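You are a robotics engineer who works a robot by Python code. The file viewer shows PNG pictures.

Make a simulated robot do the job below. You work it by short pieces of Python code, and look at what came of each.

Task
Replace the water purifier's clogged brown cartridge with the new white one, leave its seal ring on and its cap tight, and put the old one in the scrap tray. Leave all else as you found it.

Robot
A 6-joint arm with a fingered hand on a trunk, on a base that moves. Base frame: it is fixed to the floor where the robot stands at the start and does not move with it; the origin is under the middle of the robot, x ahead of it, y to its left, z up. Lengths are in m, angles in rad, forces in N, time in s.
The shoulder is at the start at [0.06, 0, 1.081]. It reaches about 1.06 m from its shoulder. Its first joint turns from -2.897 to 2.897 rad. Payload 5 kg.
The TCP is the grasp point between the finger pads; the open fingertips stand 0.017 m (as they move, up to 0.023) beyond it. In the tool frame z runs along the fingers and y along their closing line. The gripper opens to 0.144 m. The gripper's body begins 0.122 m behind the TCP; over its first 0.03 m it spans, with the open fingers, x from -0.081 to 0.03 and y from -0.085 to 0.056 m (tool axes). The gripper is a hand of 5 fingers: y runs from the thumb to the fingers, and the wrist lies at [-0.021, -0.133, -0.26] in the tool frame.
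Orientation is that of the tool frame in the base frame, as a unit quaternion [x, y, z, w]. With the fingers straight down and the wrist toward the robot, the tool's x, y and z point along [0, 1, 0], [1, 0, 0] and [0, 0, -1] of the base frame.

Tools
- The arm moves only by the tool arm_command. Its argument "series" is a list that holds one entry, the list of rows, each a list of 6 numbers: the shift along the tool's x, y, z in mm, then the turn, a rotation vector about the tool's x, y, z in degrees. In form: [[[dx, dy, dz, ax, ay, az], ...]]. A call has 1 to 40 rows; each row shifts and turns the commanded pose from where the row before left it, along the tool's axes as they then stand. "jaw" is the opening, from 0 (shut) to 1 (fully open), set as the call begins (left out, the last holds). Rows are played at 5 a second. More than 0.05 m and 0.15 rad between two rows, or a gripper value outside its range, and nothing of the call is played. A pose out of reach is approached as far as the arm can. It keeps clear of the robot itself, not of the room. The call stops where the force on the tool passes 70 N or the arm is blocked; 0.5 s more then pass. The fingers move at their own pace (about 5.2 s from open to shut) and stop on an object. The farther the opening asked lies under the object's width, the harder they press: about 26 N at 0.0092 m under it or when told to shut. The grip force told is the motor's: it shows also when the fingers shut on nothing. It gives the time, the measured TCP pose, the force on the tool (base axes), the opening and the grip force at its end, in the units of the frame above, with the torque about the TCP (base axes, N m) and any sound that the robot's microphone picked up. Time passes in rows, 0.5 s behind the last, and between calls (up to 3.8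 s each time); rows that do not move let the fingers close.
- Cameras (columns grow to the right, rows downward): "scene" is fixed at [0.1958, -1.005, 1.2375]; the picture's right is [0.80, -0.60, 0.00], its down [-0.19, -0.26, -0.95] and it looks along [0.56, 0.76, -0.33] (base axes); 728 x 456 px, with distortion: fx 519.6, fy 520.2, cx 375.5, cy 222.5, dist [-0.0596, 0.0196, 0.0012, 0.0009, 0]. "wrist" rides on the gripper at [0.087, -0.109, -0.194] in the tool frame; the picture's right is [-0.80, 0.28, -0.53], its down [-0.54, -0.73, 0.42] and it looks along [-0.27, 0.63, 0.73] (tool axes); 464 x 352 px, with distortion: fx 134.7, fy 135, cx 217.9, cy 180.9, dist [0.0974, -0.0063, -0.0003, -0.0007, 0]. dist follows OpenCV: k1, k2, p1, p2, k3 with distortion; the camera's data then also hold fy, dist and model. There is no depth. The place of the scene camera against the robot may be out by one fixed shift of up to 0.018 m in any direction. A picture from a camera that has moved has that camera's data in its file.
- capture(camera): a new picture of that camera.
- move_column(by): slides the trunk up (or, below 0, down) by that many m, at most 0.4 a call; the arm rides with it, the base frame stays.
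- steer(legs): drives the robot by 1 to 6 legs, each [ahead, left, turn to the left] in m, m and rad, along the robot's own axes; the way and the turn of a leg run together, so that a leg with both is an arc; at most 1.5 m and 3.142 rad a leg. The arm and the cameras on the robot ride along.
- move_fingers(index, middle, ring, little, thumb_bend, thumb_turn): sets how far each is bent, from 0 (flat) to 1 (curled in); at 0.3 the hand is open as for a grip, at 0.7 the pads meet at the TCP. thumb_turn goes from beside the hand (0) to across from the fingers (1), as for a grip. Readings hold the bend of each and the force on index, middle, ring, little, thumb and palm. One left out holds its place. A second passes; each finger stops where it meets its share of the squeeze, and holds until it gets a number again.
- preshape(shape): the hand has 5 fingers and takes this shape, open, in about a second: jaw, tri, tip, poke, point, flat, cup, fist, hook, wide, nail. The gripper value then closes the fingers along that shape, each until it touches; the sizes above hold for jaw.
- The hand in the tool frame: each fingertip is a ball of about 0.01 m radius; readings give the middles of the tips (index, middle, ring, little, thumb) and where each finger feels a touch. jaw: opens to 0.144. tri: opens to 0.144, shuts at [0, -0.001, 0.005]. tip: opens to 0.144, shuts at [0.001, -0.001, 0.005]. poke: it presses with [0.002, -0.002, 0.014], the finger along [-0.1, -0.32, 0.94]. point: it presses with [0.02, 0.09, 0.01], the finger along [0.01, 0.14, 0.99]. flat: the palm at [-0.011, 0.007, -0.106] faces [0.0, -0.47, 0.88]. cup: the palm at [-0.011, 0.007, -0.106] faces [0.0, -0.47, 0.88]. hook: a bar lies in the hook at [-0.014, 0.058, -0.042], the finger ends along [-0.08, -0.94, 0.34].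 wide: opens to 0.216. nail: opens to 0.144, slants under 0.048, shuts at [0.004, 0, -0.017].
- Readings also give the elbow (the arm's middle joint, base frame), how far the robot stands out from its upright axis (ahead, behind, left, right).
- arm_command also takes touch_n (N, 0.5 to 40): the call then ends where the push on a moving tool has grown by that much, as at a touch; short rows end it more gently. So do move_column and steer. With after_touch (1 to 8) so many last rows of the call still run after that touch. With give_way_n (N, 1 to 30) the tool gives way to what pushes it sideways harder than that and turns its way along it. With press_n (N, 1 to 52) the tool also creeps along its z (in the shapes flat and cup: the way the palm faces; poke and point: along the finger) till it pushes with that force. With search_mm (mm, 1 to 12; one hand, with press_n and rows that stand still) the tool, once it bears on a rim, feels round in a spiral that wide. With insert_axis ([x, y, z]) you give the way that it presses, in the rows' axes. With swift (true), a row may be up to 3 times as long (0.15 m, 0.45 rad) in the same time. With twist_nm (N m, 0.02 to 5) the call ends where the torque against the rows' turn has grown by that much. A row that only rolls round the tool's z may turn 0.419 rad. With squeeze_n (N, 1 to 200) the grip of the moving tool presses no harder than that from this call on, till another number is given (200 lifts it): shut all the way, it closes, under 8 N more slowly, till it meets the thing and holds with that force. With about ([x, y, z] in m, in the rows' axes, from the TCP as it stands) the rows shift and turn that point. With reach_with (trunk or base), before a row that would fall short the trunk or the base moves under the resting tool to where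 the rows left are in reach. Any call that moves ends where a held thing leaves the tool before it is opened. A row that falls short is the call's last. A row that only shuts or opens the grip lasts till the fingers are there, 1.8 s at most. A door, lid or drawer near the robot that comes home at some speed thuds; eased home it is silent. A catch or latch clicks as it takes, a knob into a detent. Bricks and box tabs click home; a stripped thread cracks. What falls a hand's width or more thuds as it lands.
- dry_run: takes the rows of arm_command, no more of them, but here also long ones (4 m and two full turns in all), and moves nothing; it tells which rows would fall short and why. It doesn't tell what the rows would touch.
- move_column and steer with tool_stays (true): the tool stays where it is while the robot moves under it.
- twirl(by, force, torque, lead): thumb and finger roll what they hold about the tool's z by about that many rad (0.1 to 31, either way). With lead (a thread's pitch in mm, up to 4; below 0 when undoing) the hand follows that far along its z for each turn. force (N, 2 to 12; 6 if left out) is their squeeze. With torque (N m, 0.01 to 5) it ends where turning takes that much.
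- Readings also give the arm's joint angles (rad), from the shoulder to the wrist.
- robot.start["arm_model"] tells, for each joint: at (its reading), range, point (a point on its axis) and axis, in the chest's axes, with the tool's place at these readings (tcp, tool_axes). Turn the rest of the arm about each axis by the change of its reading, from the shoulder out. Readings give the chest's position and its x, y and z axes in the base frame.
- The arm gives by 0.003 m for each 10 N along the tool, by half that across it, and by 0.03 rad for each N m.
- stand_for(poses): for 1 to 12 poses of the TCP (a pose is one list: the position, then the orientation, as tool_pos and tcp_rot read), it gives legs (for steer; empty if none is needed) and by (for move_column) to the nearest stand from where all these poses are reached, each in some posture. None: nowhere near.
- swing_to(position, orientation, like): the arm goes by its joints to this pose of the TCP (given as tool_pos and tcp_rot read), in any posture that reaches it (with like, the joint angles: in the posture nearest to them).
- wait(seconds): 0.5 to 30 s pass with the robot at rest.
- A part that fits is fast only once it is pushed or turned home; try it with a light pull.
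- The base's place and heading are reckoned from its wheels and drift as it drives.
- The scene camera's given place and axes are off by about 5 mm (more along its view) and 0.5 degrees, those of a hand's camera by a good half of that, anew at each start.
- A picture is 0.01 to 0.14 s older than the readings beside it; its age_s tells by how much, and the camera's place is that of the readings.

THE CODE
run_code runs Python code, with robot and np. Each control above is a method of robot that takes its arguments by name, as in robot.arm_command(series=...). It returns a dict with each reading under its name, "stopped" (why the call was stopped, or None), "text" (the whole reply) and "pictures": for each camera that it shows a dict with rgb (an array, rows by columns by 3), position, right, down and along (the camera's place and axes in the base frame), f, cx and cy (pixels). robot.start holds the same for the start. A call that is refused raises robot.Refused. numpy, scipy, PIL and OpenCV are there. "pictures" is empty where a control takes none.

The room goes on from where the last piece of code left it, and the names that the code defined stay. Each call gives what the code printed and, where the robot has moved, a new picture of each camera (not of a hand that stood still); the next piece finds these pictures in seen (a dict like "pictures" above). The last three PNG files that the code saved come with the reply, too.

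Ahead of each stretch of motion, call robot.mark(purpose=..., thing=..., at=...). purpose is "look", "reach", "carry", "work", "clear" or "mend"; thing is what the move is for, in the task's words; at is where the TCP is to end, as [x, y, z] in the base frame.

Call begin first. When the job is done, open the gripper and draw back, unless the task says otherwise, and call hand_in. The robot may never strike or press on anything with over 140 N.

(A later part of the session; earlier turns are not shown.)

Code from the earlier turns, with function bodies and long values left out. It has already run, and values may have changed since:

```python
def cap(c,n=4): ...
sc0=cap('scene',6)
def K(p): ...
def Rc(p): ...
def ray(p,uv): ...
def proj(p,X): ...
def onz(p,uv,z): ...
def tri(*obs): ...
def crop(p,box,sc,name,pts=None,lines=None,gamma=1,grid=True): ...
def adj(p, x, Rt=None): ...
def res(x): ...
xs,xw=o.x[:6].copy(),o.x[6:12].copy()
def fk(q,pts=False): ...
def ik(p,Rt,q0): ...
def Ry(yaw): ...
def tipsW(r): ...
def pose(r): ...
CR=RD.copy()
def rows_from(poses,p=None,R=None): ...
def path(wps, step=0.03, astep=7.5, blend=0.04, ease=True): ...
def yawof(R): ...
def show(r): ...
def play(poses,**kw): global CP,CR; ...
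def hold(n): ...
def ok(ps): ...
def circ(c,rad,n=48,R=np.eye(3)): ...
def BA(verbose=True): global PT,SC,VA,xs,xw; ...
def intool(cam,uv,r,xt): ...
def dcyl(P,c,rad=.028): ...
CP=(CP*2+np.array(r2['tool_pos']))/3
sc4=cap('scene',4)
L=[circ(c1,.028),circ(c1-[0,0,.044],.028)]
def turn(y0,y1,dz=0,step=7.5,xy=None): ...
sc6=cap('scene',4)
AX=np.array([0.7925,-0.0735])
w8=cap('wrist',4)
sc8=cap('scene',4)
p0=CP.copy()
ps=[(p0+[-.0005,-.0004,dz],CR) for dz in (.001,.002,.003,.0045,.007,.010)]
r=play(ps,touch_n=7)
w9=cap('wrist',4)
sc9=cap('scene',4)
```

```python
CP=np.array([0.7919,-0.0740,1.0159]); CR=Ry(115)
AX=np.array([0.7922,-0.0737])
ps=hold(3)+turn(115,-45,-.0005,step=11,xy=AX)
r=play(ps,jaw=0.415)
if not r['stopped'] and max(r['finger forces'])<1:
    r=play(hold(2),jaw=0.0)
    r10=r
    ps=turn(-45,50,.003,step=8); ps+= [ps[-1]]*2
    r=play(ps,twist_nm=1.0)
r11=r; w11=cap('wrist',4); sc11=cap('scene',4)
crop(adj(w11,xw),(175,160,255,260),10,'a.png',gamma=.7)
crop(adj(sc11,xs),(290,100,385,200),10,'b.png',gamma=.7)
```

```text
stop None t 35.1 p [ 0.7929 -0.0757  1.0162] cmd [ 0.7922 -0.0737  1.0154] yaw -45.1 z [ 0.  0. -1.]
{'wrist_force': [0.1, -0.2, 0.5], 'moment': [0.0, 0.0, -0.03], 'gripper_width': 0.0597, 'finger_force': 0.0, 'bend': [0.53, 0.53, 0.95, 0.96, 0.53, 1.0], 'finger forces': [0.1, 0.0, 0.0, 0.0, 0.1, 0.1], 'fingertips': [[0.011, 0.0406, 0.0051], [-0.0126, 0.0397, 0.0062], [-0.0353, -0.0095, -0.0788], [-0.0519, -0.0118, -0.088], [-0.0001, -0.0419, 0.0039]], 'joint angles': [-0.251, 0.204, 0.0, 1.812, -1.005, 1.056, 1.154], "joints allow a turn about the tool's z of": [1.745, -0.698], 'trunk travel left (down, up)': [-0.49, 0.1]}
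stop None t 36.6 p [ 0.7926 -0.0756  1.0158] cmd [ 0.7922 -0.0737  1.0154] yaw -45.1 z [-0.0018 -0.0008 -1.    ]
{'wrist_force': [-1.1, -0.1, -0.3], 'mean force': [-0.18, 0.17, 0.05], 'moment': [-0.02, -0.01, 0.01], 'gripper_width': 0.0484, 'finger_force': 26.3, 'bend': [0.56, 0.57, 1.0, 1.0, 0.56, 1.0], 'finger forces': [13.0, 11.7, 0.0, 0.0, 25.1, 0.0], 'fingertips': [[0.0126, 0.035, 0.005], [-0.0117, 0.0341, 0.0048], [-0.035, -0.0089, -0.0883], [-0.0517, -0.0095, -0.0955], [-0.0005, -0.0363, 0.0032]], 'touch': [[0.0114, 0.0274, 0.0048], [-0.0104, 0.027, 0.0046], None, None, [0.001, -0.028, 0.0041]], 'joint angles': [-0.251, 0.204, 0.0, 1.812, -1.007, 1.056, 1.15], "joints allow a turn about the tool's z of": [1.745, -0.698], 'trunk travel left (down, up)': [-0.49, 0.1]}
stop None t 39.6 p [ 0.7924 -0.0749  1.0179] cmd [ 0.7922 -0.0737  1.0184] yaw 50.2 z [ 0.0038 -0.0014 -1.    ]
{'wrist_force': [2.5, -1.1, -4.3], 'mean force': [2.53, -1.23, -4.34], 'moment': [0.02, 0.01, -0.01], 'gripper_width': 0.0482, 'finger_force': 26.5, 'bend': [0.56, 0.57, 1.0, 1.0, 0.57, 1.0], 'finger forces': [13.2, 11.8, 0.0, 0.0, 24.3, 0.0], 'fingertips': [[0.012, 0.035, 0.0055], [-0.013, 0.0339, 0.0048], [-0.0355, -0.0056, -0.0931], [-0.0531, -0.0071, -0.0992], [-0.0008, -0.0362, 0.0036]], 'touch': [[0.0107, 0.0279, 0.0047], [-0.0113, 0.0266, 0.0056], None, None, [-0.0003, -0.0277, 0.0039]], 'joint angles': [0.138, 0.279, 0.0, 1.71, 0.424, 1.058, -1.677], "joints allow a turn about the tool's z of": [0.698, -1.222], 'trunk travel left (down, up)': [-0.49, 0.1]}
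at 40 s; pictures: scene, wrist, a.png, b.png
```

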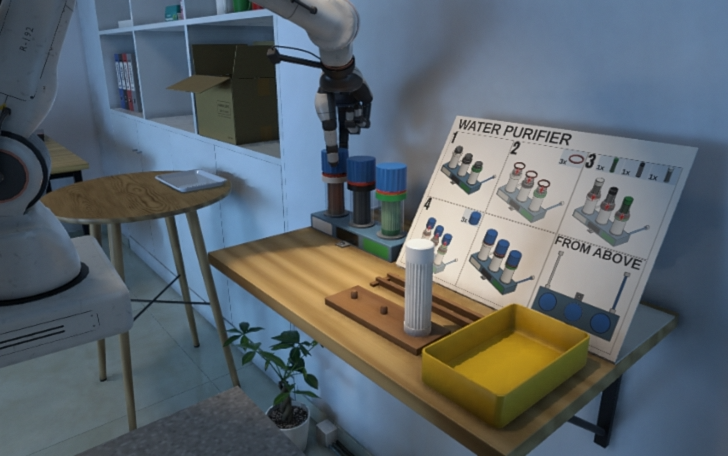

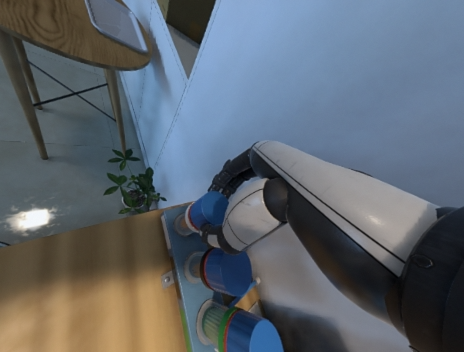

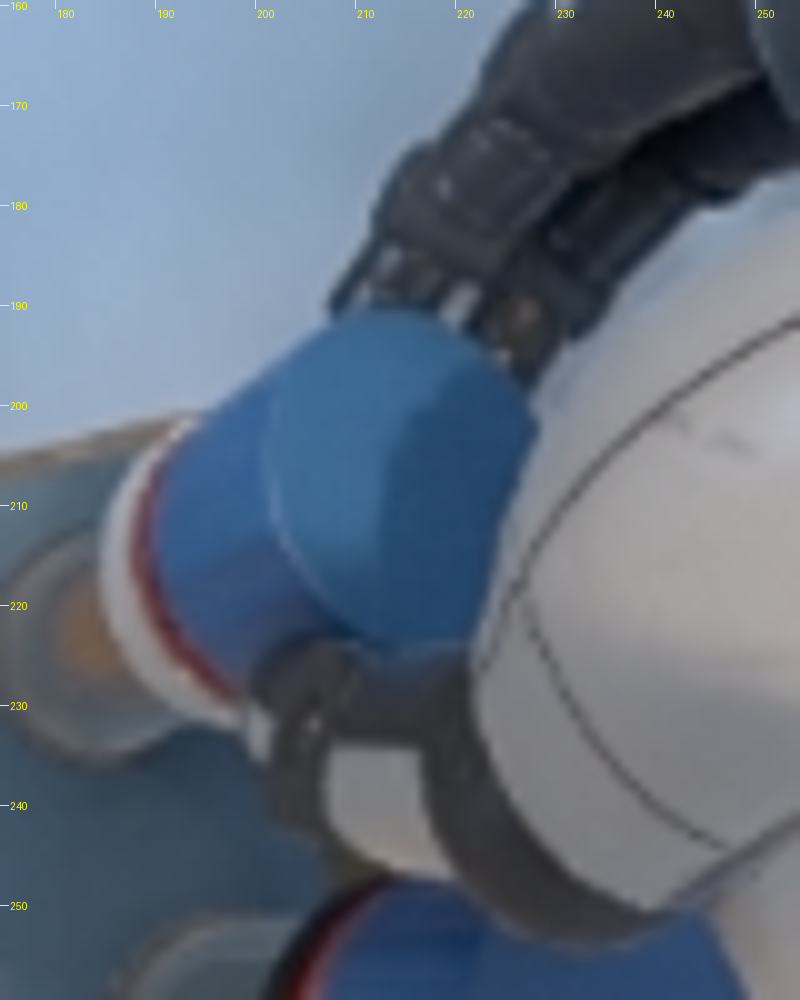

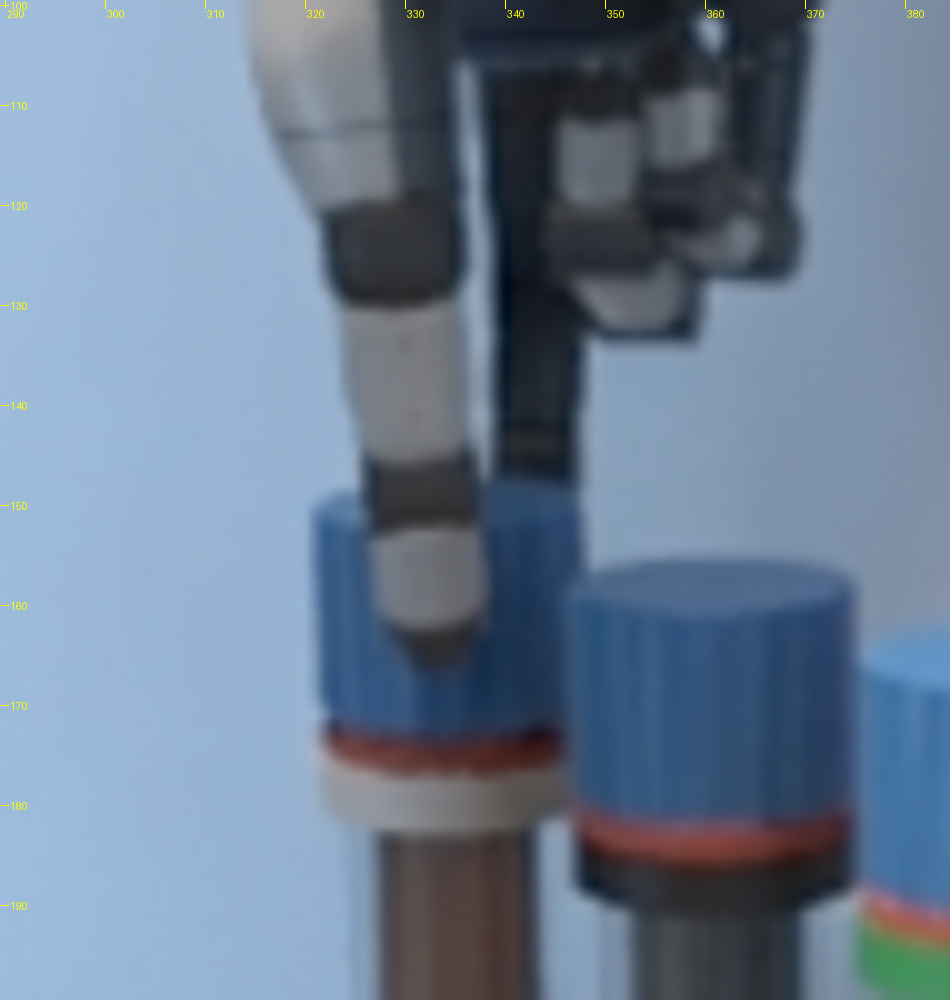

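```python
ps=turn(50,115,.0013,step=8); ps+= [ps[-1]]*2
r=play(ps,twist_nm=1.0)
r12=r; w12=cap('wrist',4); sc12=cap('scene',4)
crop(adj(w12,xw),(175,160,255,260),10,'a.png',gamma=.7)
crop(adj(sc12,xs),(290,100,385,200),10,'b.png',gamma=.7)
```

```text
stop None t 42.1 p [ 0.7935 -0.0743  1.0175] cmd [ 0.7922 -0.0737  1.0197] yaw 115.0 z [ 0.0035  0.0028 -1.    ]
{'wrist_force': [5.3, 0.4, -5.8], 'mean force': [2.88, -0.04, -5.12], 'moment': [0.0, -0.01, -0.05], 'gripper_width': 0.0479, 'finger_force': 25.7, 'bend': [0.56, 0.57, 1.0, 1.0, 0.58, 1.0], 'finger forces': [11.8, 11.3, 0.0, 0.0, 25.4, 0.0], 'fingertips': [[0.012, 0.0351, 0.005], [-0.013, 0.0339, 0.0048], [-0.0355, -0.0056, -0.0931], [-0.0531, -0.0071, -0.0992], [-0.0008, -0.0362, 0.0036]], 'touch': [[0.0099, 0.0277, 0.0049], [-0.0109, 0.0264, 0.005], None, None, [-0.0005, -0.0284, 0.0039]], 'joint angles': [0.103, 0.702, 0.0, 1.073, -0.171, 2.108, -2.85], "joints allow a turn about the tool's z of": [1.745, 0.0], 'trunk travel left (down, up)': [-0.49, 0.1]}
at 42 s; pictures: scene, wrist, a.png, b.png
```

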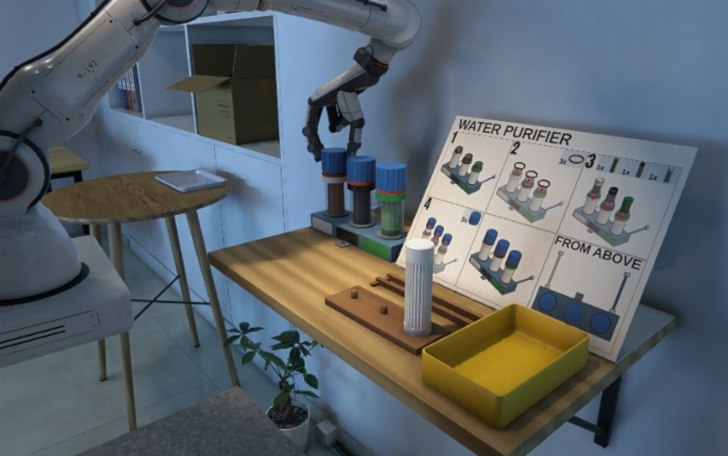

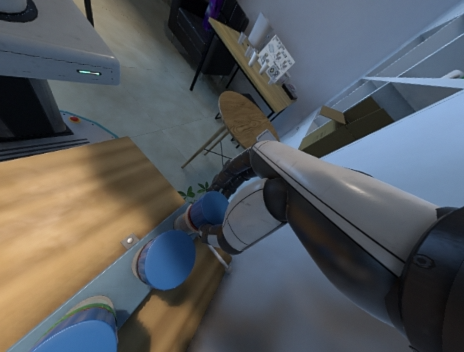

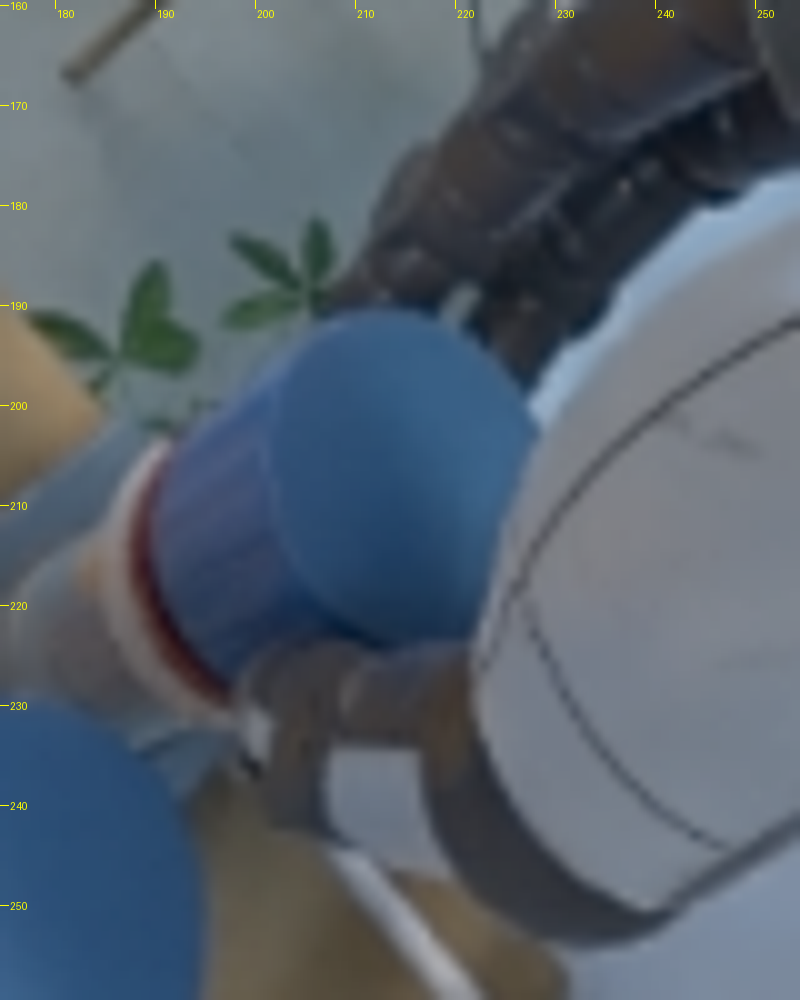

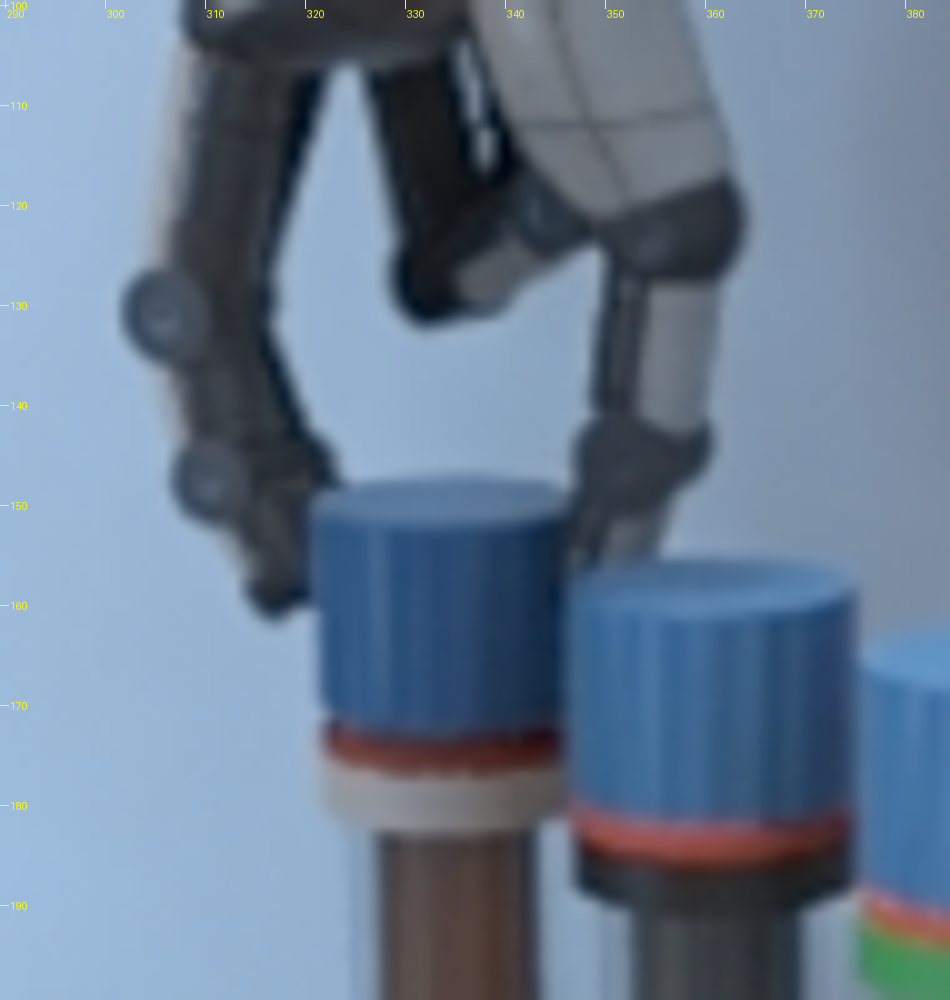

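```python
ps=hold(3)+turn(115,-45,-.0028,step=11,xy=AX)
r=play(ps,jaw=0.415)
if not r['stopped'] and max(r['finger forces'])<1:
    r=play(hold(2),jaw=0.0)
    r13=r
    ps=turn(-45,45,.003,step=8); ps+= [ps[-1]]*2
    r=play(ps,twist_nm=1.0)
r14=r; w14=cap('wrist',4); sc14=cap('scene',4)
crop(adj(w14,xw),(175,160,255,260),10,'a.png',gamma=.7)
crop(adj(sc14,xs),(290,100,385,200),10,'b.png',gamma=.7)
```

```text
stop None t 48.3 p [ 0.7919 -0.0736  1.0178] cmd [ 0.7922 -0.0737  1.0169] yaw -45.1 z [ 0.0026 -0.0011 -1.    ]
{'wrist_force': [-0.8, -0.1, 0.8], 'moment': [-0.01, -0.03, -0.02], 'gripper_width': 0.0596, 'finger_force': 0.1, 'bend': [0.53, 0.54, 0.95, 0.96, 0.53, 1.0], 'finger forces': [0.0, 0.0, 0.0, 0.0, 0.1, 0.0], 'fingertips': [[0.0122, 0.0402, 0.0056], [-0.011, 0.0407, 0.005], [-0.0347, -0.01, -0.0773], [-0.0522, -0.0126, -0.0882], [0.0008, -0.0406, 0.0044]], 'joint angles': [-0.251, 0.202, 0.0, 1.813, -1.005, 1.054, 1.155], "joints allow a turn about the tool's z of": [1.745, -0.698], 'trunk travel left (down, up)': [-0.49, 0.1]}
stop None t 49.8 p [ 0.7916 -0.0736  1.0177] cmd [ 0.7922 -0.0737  1.0169] yaw -44.8 z [-0.0003 -0.0045 -1.    ]
{'wrist_force': [1.4, 0.7, -0.4], 'mean force': [0.33, 0.12, 0.01], 'moment': [-0.04, -0.05, -0.01], 'gripper_width': 0.0479, 'finger_force': 26.3, 'bend': [0.56, 0.57, 1.0, 1.0, 0.56, 1.0], 'finger forces': [11.9, 12.8, 0.1, 0.1, 23.3, 0.0], 'fingertips': [[0.0115, 0.0335, 0.0058], [-0.0112, 0.0335, 0.0055], [-0.0349, -0.009, -0.0893], [-0.052, -0.01, -0.0965], [-0.0006, -0.0361, 0.0039]], 'touch': [[0.0102, 0.0261, 0.0065], [-0.0114, 0.0276, 0.0046], None, None, [-0.0004, -0.0279, 0.0037]], 'joint angles': [-0.253, 0.202, 0.0, 1.813, -1.009, 1.054, 1.152], "joints allow a turn about the tool's z of": [1.745, -0.698],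 'trunk travel left (down, up)': [-0.49, 0.1]}
stop None t 52.8 p [ 0.792  -0.0758  1.0184] cmd [ 0.7922 -0.0737  1.0199] yaw 44.7 z [ 0.0026  0.0011 -1.    ]
{'wrist_force': [1.4, -0.4, -5.8], 'mean force': [0.47, 0.34, -6.05], 'moment': [-0.01, -0.03, -0.04], 'gripper_width': 0.0479, 'finger_force': 25.6, 'bend': [0.57, 0.57, 1.0, 1.0, 0.56, 1.0], 'finger forces': [12.0, 12.9, 0.0, 0.1, 23.4, 0.0], 'fingertips': [[0.0115, 0.0335, 0.0058], [-0.0112, 0.0335, 0.0055], [-0.0346, -0.0075, -0.0931], [-0.0516, -0.0065, -0.0999], [-0.0006, -0.0361, 0.0039]], 'touch': [[0.0111, 0.0276, 0.0058], [-0.0112, 0.0275, 0.0044], None, None, [-0.0005, -0.0273, 0.0039]], 'joint angles': [0.126, 0.246, 0.0, 1.752, 0.435, 0.974, -1.56], "joints allow a turn about the tool's z of": [0.524, -1.222], 'trunk travel left (down, up)': [-0.49, 0.1]}
at 53 s; pictures: scene, wrist, a.png, b.png
```

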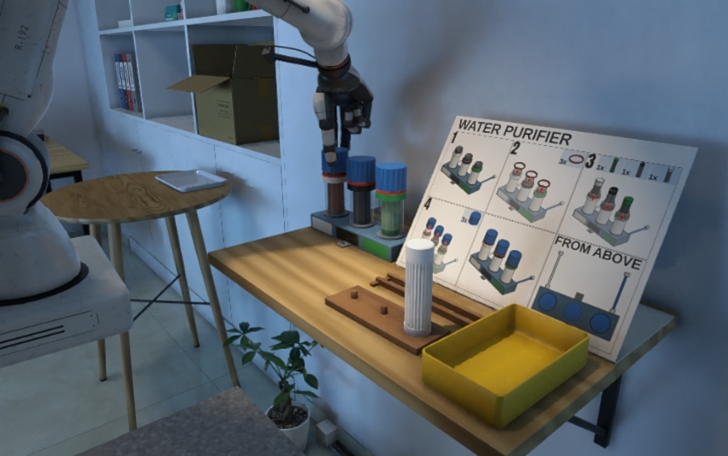

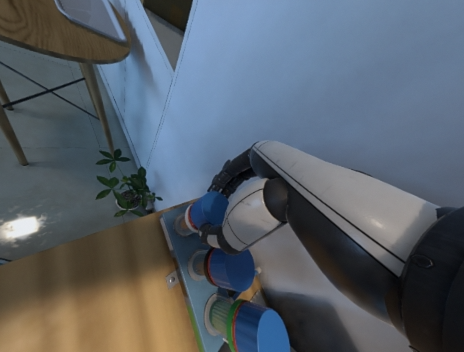

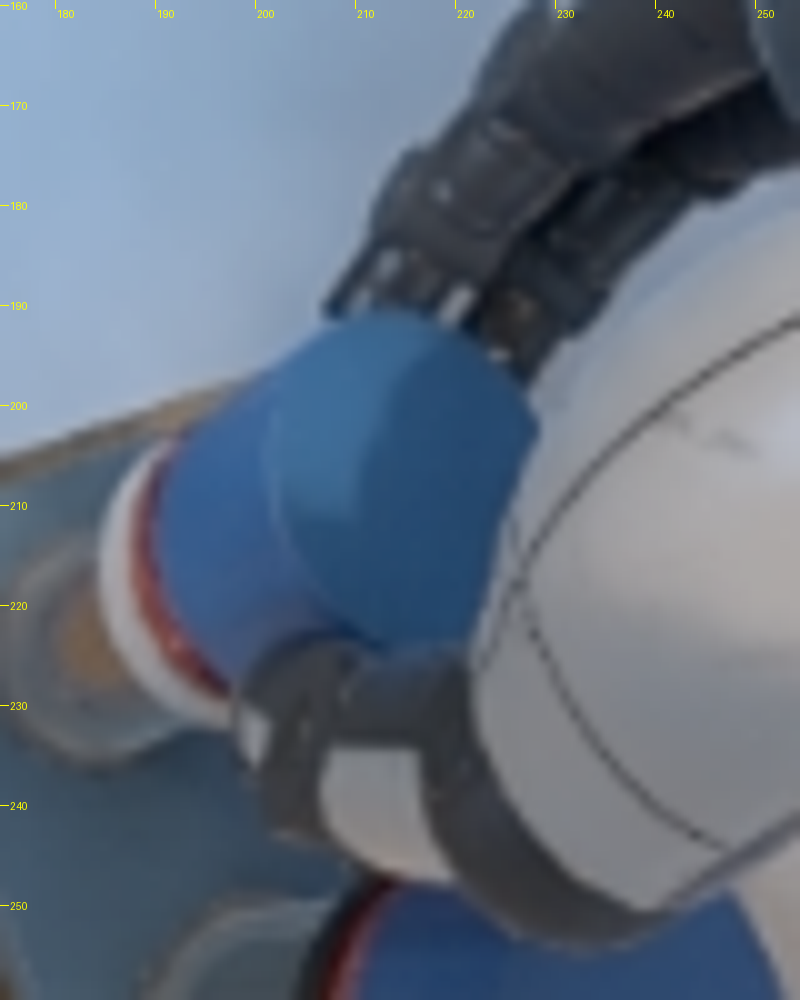

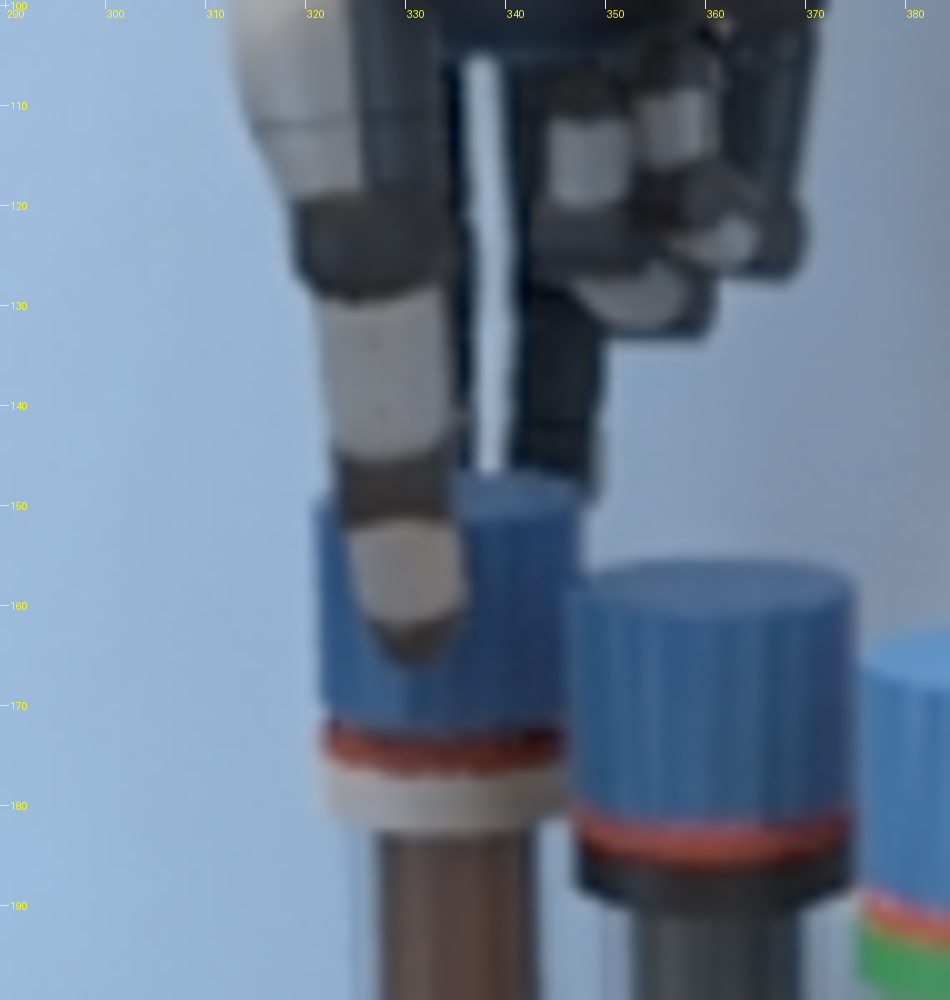

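```python
ps=turn(45,115,.0006,step=8); ps+= [ps[-1]]*2
r=play(ps,twist_nm=1.0)
r15=r; w15=cap('wrist',4); sc15=cap('scene',4)
crop(adj(w15,xw),(175,160,255,260),10,'a.png',gamma=.7)
crop(adj(sc15,xs),(290,100,385,200),10,'b.png',gamma=.7)
def topedge(s,u0=330,u1=339,v0=140,v1=153):
    a=np.asarray(s['rgb'],float)[v0:v1,u0:u1,0].mean(1); g=-np.diff(a); i=np.argmax(g>0.5*g.max()); 
    i=i+1 if g[i+1]>g[i] else i
    w=np.maximum(g[i-1:i+2],0); return v0+i+.5+(w[2]-w[0])/w.sum()
print([round(topedge(s),2) for s in (sc0,sc4,sc6,sc8,sc12,sc15)])
```

```text
stop None t 55.1 p [ 0.7928 -0.0743  1.0199] cmd [ 0.7922 -0.0737  1.0205] yaw 115.0 z [ 0.0069  0.0056 -1.    ]
{'wrist_force': [1.9, 0.6, -7.0], 'mean force': [0.76, 0.05, -7.21], 'moment': [0.03, -0.05, 0.01], 'gripper_width': 0.0479, 'finger_force': 25.7, 'bend': [0.57, 0.57, 1.0, 1.0, 0.56, 1.0], 'finger forces': [11.5, 12.4, 0.0, 0.1, 23.5, 0.0], 'fingertips': [[0.0115, 0.0335, 0.0058], [-0.0112, 0.0335, 0.0055], [-0.036, -0.0064, -0.0932], [-0.0531, -0.0067, -0.1004], [-0.0006, -0.0361, 0.0039]], 'touch': [[0.0101, 0.0267, 0.0058], [-0.0114, 0.0274, 0.0055], None, None, [-0.0009, -0.0272, 0.003]], 'joint angles': [0.103, 0.702, 0.0, 1.073, -0.169, 2.11, -2.854], "joints allow a turn about the tool's z of": [1.745, 0.0], 'trunk travel left (down, up)': [-0.49, 0.1]}
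[np.float64(149.18), np.float64(149.16), np.float64(148.54), np.float64(147.72), np.float64(147.17), np.float64(146.62)]
at 55 s; pictures: scene, wrist, a.png, b.png
```

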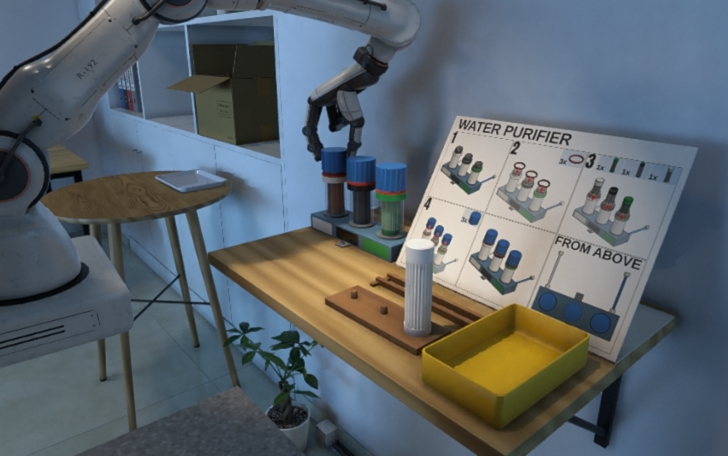

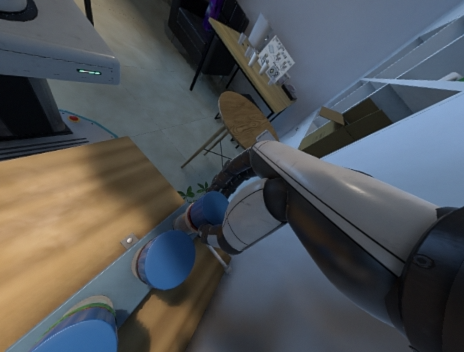

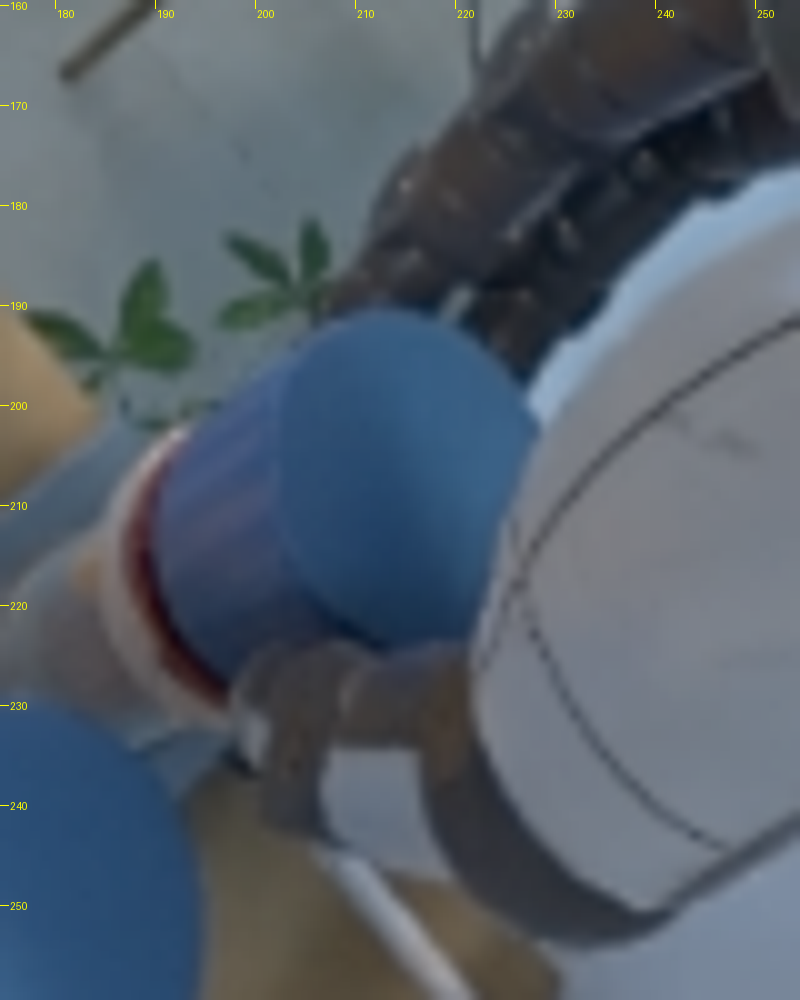

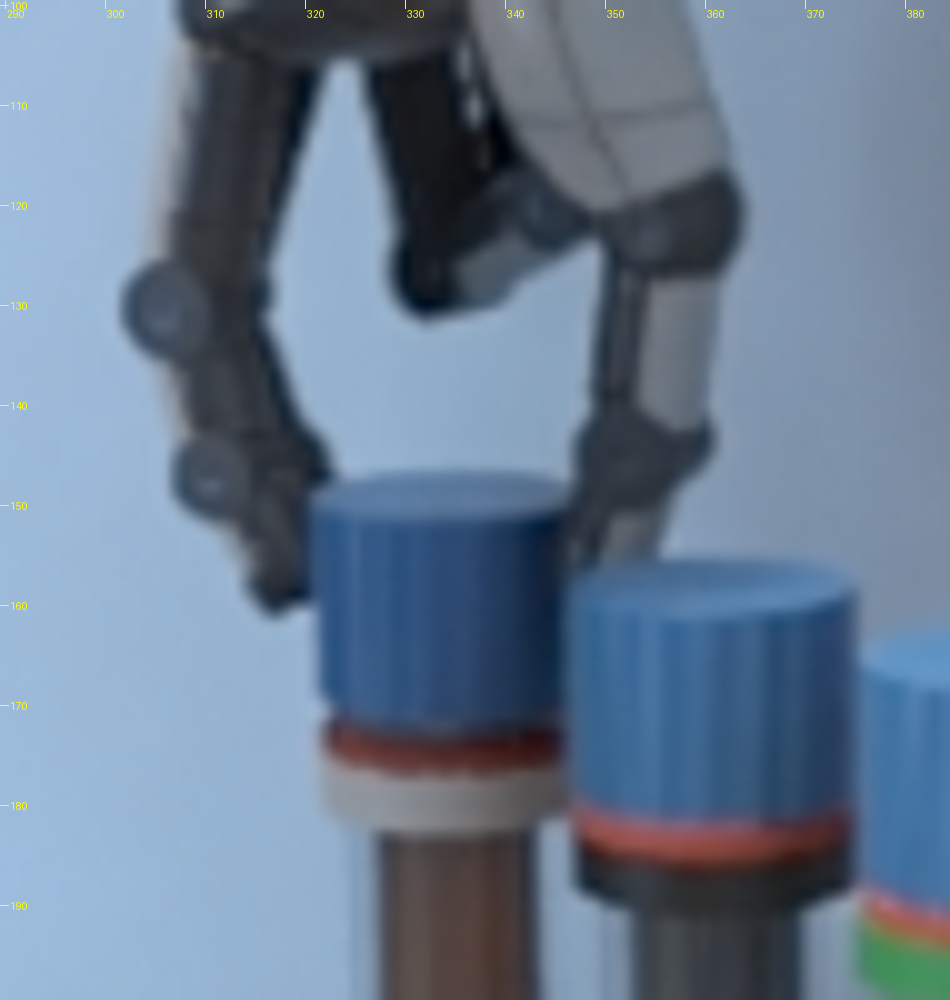

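```python
ps=hold(3)+turn(115,-45,-.0023,step=11,xy=AX)
r=play(ps,jaw=0.415)
if not r['stopped'] and max(r['finger forces'])<1:
    r=play(hold(2),jaw=0.0)
    r16=r; sc16=cap('scene',3); print(topedge(sc16))
    ps=turn(-45,60,.0028,step=8); ps+= [ps[-1]]*2
    r=play(ps,twist_nm=1.0)
    if not r['stopped'] and r['mean force'][2]<-2.5:
        ps=turn(60,115,.0005,step=8); ps+= [ps[-1]]*2
        r=play(ps,twist_nm=1.0)
r17=r; w17=cap('wrist',4); sc17=cap('scene',4); print(topedge(sc17))
crop(adj(w17,xw),(175,160,255,260),10,'a.png',gamma=.7)
crop(adj(sc17,xs),(290,100,385,200),10,'b.png',gamma=.7)
```

```text
stop None t 61.0 p [ 0.7926 -0.0734  1.0197] cmd [ 0.7922 -0.0737  1.0182] yaw -45.2 z [ 0.0014  0.0071 -1.    ]
{'wrist_force': [-0.5, 0.1, 0.0], 'moment': [-0.01, -0.03, 0.0], 'gripper_width': 0.0594, 'finger_force': 0.2, 'bend': [0.53, 0.53, 0.95, 0.96, 0.53, 1.0], 'finger forces': [0.0, 0.1, 0.0, 0.0, 0.0, 0.0], 'fingertips': [[0.0137, 0.0401, 0.0057], [-0.0126, 0.0399, 0.006], [-0.0348, -0.01, -0.0786], [-0.0519, -0.0117, -0.0875], [0.0002, -0.0416, 0.0044]], 'joint angles': [-0.248, 0.201, 0.0, 1.81, -0.998, 1.056, 1.145], "joints allow a turn about the tool's z of": [1.745, -0.698], 'trunk travel left (down, up)': [-0.49, 0.1]}
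stop None t 62.5 p [ 0.7919 -0.0745  1.0187] cmd [ 0.7922 -0.0737  1.0182] yaw -45.0 z [-0.0015  0.0037 -1.    ]
{'wrist_force': [-0.6, 1.1, 0.0], 'mean force': [-0.25, 0.78, 0.26], 'moment': [0.05, 0.01, 0.02], 'gripper_width': 0.0486, 'finger_force': 26.1, 'bend': [0.57, 0.57, 1.0, 1.0, 0.56, 1.0], 'finger forces': [12.5, 11.3, 0.1, 0.0, 25.0, 0.1], 'fingertips': [[0.0118, 0.0349, 0.0052], [-0.0133, 0.0335, 0.0052], [-0.0349, -0.0089, -0.0893], [-0.0514, -0.0083, -0.0971], [-0.0007, -0.0358, 0.0042]], 'touch': [[0.0103, 0.0266, 0.0049], [-0.0086, 0.0283, 0.0052], None, None, [-0.0007, -0.028, 0.0042]], 'joint angles': [-0.248, 0.202, 0.0, 1.808, -0.998, 1.058, 1.141], "joints allow a turn about the tool's z of": [1.745, -0.698], 'trunk travel left (down, up)': [-0.49, 0.1]}
146.6361149110807
stop None t 65.9 p [ 0.791  -0.0751  1.0194] cmd [ 0.7922 -0.0737  1.021 ] yaw 60.2 z [ 0.0019 -0.0005 -1.    ]
{'wrist_force': [1.8, 0.0, -1.5], 'mean force': [1.91, -0.66, -3.7], 'moment': [-0.02, 0.01, 0.0], 'gripper_width': 0.048, 'finger_force': 26.1, 'bend': [0.57, 0.57, 1.0, 1.0, 0.58, 1.0], 'finger forces': [12.0, 12.7, 0.0, 0.0, 23.7, 0.0], 'fingertips': [[0.0118, 0.0349, 0.0052], [-0.0133, 0.0335, 0.0052], [-0.0358, -0.0066, -0.0931], [-0.0522, -0.0081, -0.1003], [-0.0011, -0.0362, 0.0045]], 'touch': [[0.0106, 0.0269, 0.0044], [-0.0088, 0.0284, 0.0053], None, None, [-0.0016, -0.0287, 0.0035]], 'joint angles': [0.15, 0.337, 0.0, 1.627, 0.375, 1.216, -1.866], "joints allow a turn about the tool's z of": [0.873, -1.047], 'trunk travel left (down, up)': [-0.49, 0.1]}
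stop None t 68.0 p [ 0.7921 -0.0747  1.0204] cmd [ 0.7922 -0.0737  1.0215] yaw 115.1 z [-0.0004  0.002  -1.    ]
{'wrist_force': [2.1, 0.0, -3.7], 'mean force': [3.17, -0.09, -4.95], 'moment': [-0.07, -0.08, -0.01], 'gripper_width': 0.0477, 'finger_force': 26.0, 'bend': [0.57, 0.57, 1.0, 1.0, 0.57, 1.0], 'finger forces': [11.3, 11.9, 0.1, 0.0, 23.5, 0.1], 'fingertips': [[0.0118, 0.0349, 0.0052], [-0.0133, 0.0335, 0.0052], [-0.0358, -0.0066, -0.0931], [-0.0531, -0.0075, -0.1], [-0.0011, -0.0362, 0.0045]], 'touch': [[0.0091, 0.0272, 0.0051], [-0.0086, 0.0286, 0.0045], None, None, [-0.0004, -0.0281, 0.0032]], 'joint angles': [0.101, 0.707, 0.0, 1.061, -0.18, 2.124, -2.855], "joints allow a turn about the tool's z of": [1.745, 0.0], 'trunk travel left (down, up)': [-0.49, 0.1]}
145.8796668581275
at 68 s; pictures: scene, wrist, a.png, b.png
```

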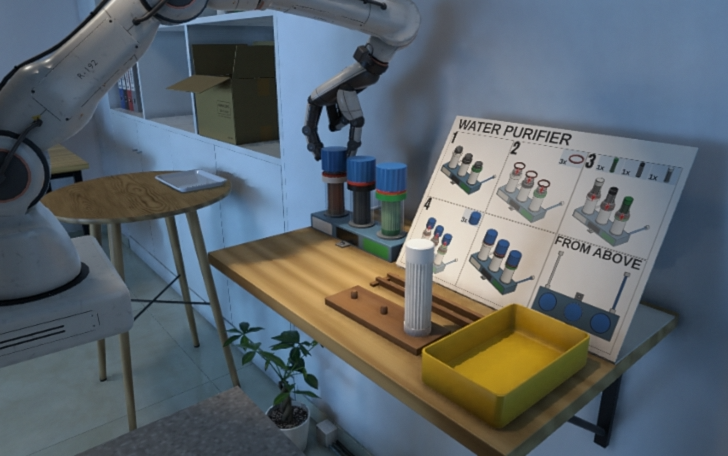

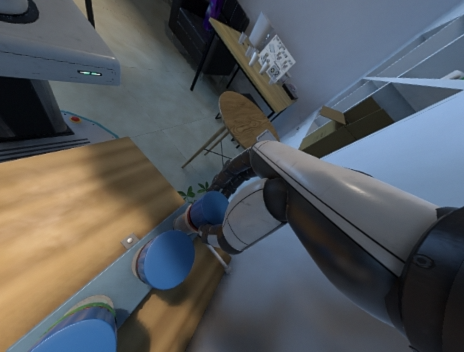

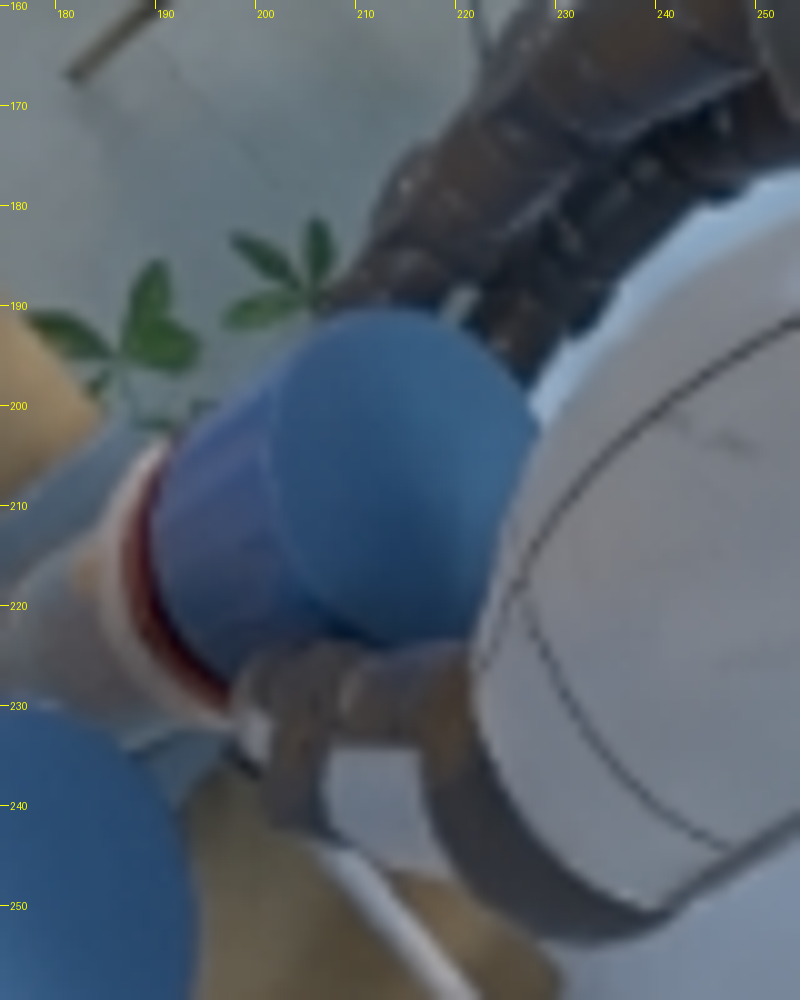

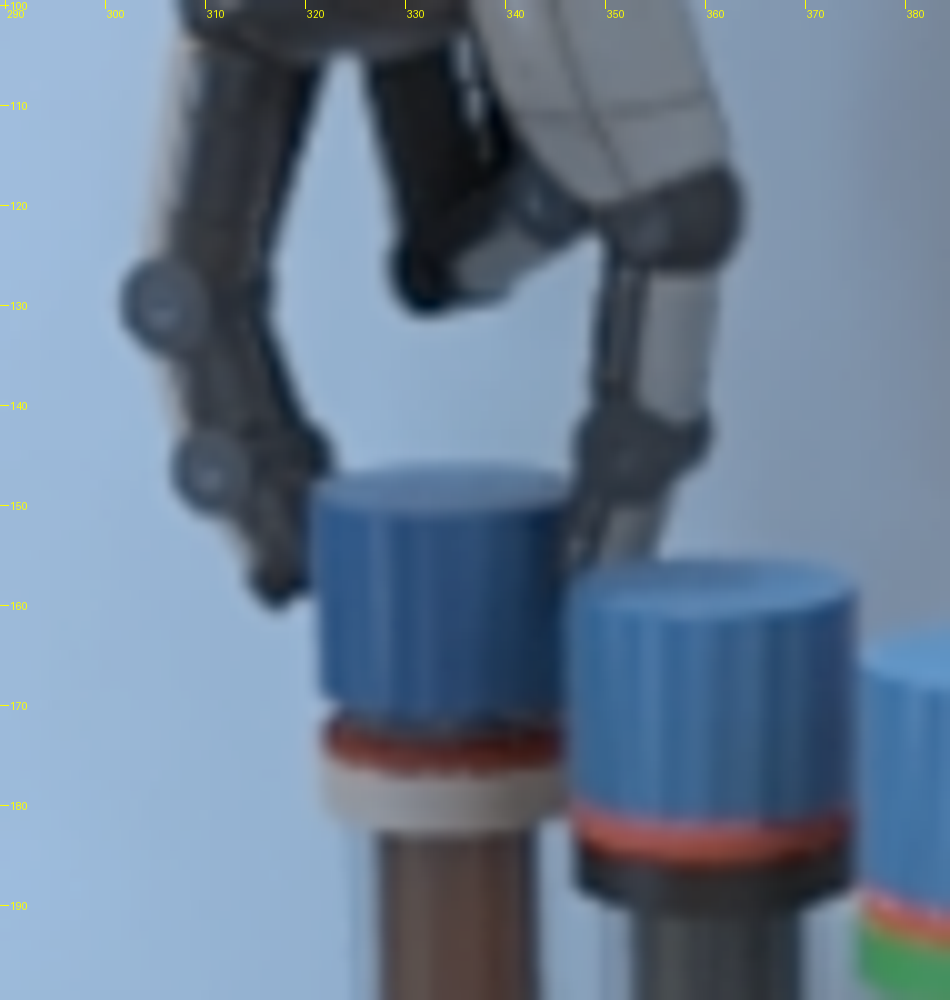

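```python
def undo_stroke():
    ps=hold(3)+turn(115,-45,-.002,step=11,xy=AX)
    r=play(ps,jaw=0.415)
    assert not r['stopped'] and max(r['finger forces'])<1
    print('released edge',topedge(cap('scene',3)))
    r=play(hold(2),jaw=0.0)
    ps=turn(-45,115,.0034,step=8); ps+= [ps[-1]]*2
    return play(ps,twist_nm=1.0)
r=undo_stroke()
r18=r; w18=cap('wrist',4); sc18=cap('scene',4); print(topedge(sc18))
crop(adj(w18,xw),(175,160,255,260),10,'a.png',gamma=.7)
crop(adj(sc18,xs),(290,100,385,200),10,'b.png',gamma=.7)
```

```text
stop None t 73.8 p [ 0.7922 -0.0748  1.0205] cmd [ 0.7922 -0.0737  1.0195] yaw -45.3 z [ 0.0052 -0.0022 -1.    ]
{'wrist_force': [-0.5, -0.8, 0.9], 'moment': [-0.04, 0.0, -0.02], 'gripper_width': 0.0596, 'finger_force': 0.0, 'bend': [0.53, 0.54, 0.95, 0.96, 0.53, 1.0], 'finger forces': [0.1, 0.1, 0.0, 0.1, 0.0, 0.0], 'fingertips': [[0.0117, 0.0401, 0.0056], [-0.0133, 0.0411, 0.0057], [-0.0347, -0.0104, -0.0794], [-0.051, -0.0118, -0.0873], [0.0002, -0.0417, 0.0046]], 'joint angles': [-0.251, 0.199, 0.0, 1.81, -1.011, 1.063, 1.155], "joints allow a turn about the tool's z of": [1.745, -0.698], 'trunk travel left (down, up)': [-0.49, 0.1]}
released edge 145.9097771387491
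stop None t 75.3 p [ 0.7914 -0.0746  1.0208] cmd [ 0.7922 -0.0737  1.0195] yaw -45.3 z [ 0.0015 -0.0037 -1.    ]
{'wrist_force': [-1.0, 0.4, -0.6], 'mean force': [-0.45, 0.02, 0.13], 'moment': [0.02, -0.01, -0.01], 'gripper_width': 0.0474, 'finger_force': 26.2, 'bend': [0.56, 0.57, 1.0, 1.0, 0.56, 1.0], 'finger forces': [11.6, 11.8, 0.0, 0.0, 25.0, 0.1], 'fingertips': [[0.0134, 0.035, 0.0056], [-0.0129, 0.0322, 0.0048], [-0.0352, -0.009, -0.0891], [-0.0513, -0.0102, -0.0973], [0.0, -0.0361, 0.0044]], 'touch': [[0.0103, 0.0282, 0.0062], [-0.0092, 0.0274, 0.0052], None, None, [-0.0004, -0.0287, 0.0041]], 'joint angles': [-0.253, 0.201, 0.0, 1.808, -1.011, 1.066, 1.15], "joints allow a turn about the tool's z of": [1.745, -0.698], 'trunk travel left (down, up)': [-0.49, 0.1]}
stop None t 79.9 p [ 0.7937 -0.0742  1.0217] cmd [ 0.7922 -0.0737  1.0229] yaw 115.0 z [ 0.0059  0.0013 -1.    ]
{'wrist_force': [6.2, 1.4, -5.6], 'mean force': [5.11, -0.5, -5.19], 'moment': [-0.01, -0.06, 0.0], 'gripper_width': 0.0466, 'finger_force': 26.1, 'bend': [0.57, 0.57, 1.0, 1.0, 0.56, 1.0], 'finger forces': [10.4, 12.5, 0.0, 0.1, 25.3, 0.0], 'fingertips': [[0.0134, 0.035, 0.0056], [-0.0134, 0.0325, 0.0061], [-0.0363, -0.0061, -0.0933], [-0.0525, -0.0076, -0.0991], [0.0, -0.0361, 0.0044]], 'touch': [[0.0104, 0.0284, 0.0061], [-0.0102, 0.0273, 0.0056], None, None, [0.0, -0.0275, 0.0038]], 'joint angles': [0.103, 0.7, 0.0, 1.068, -0.175, 2.117, -2.854], "joints allow a turn about the tool's z of": [1.745, 0.0], 'trunk travel left (down, up)': [-0.49, 0.1]}
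145.36609534011782
at 80 s; pictures: scene, wrist, a.png, b.png
```

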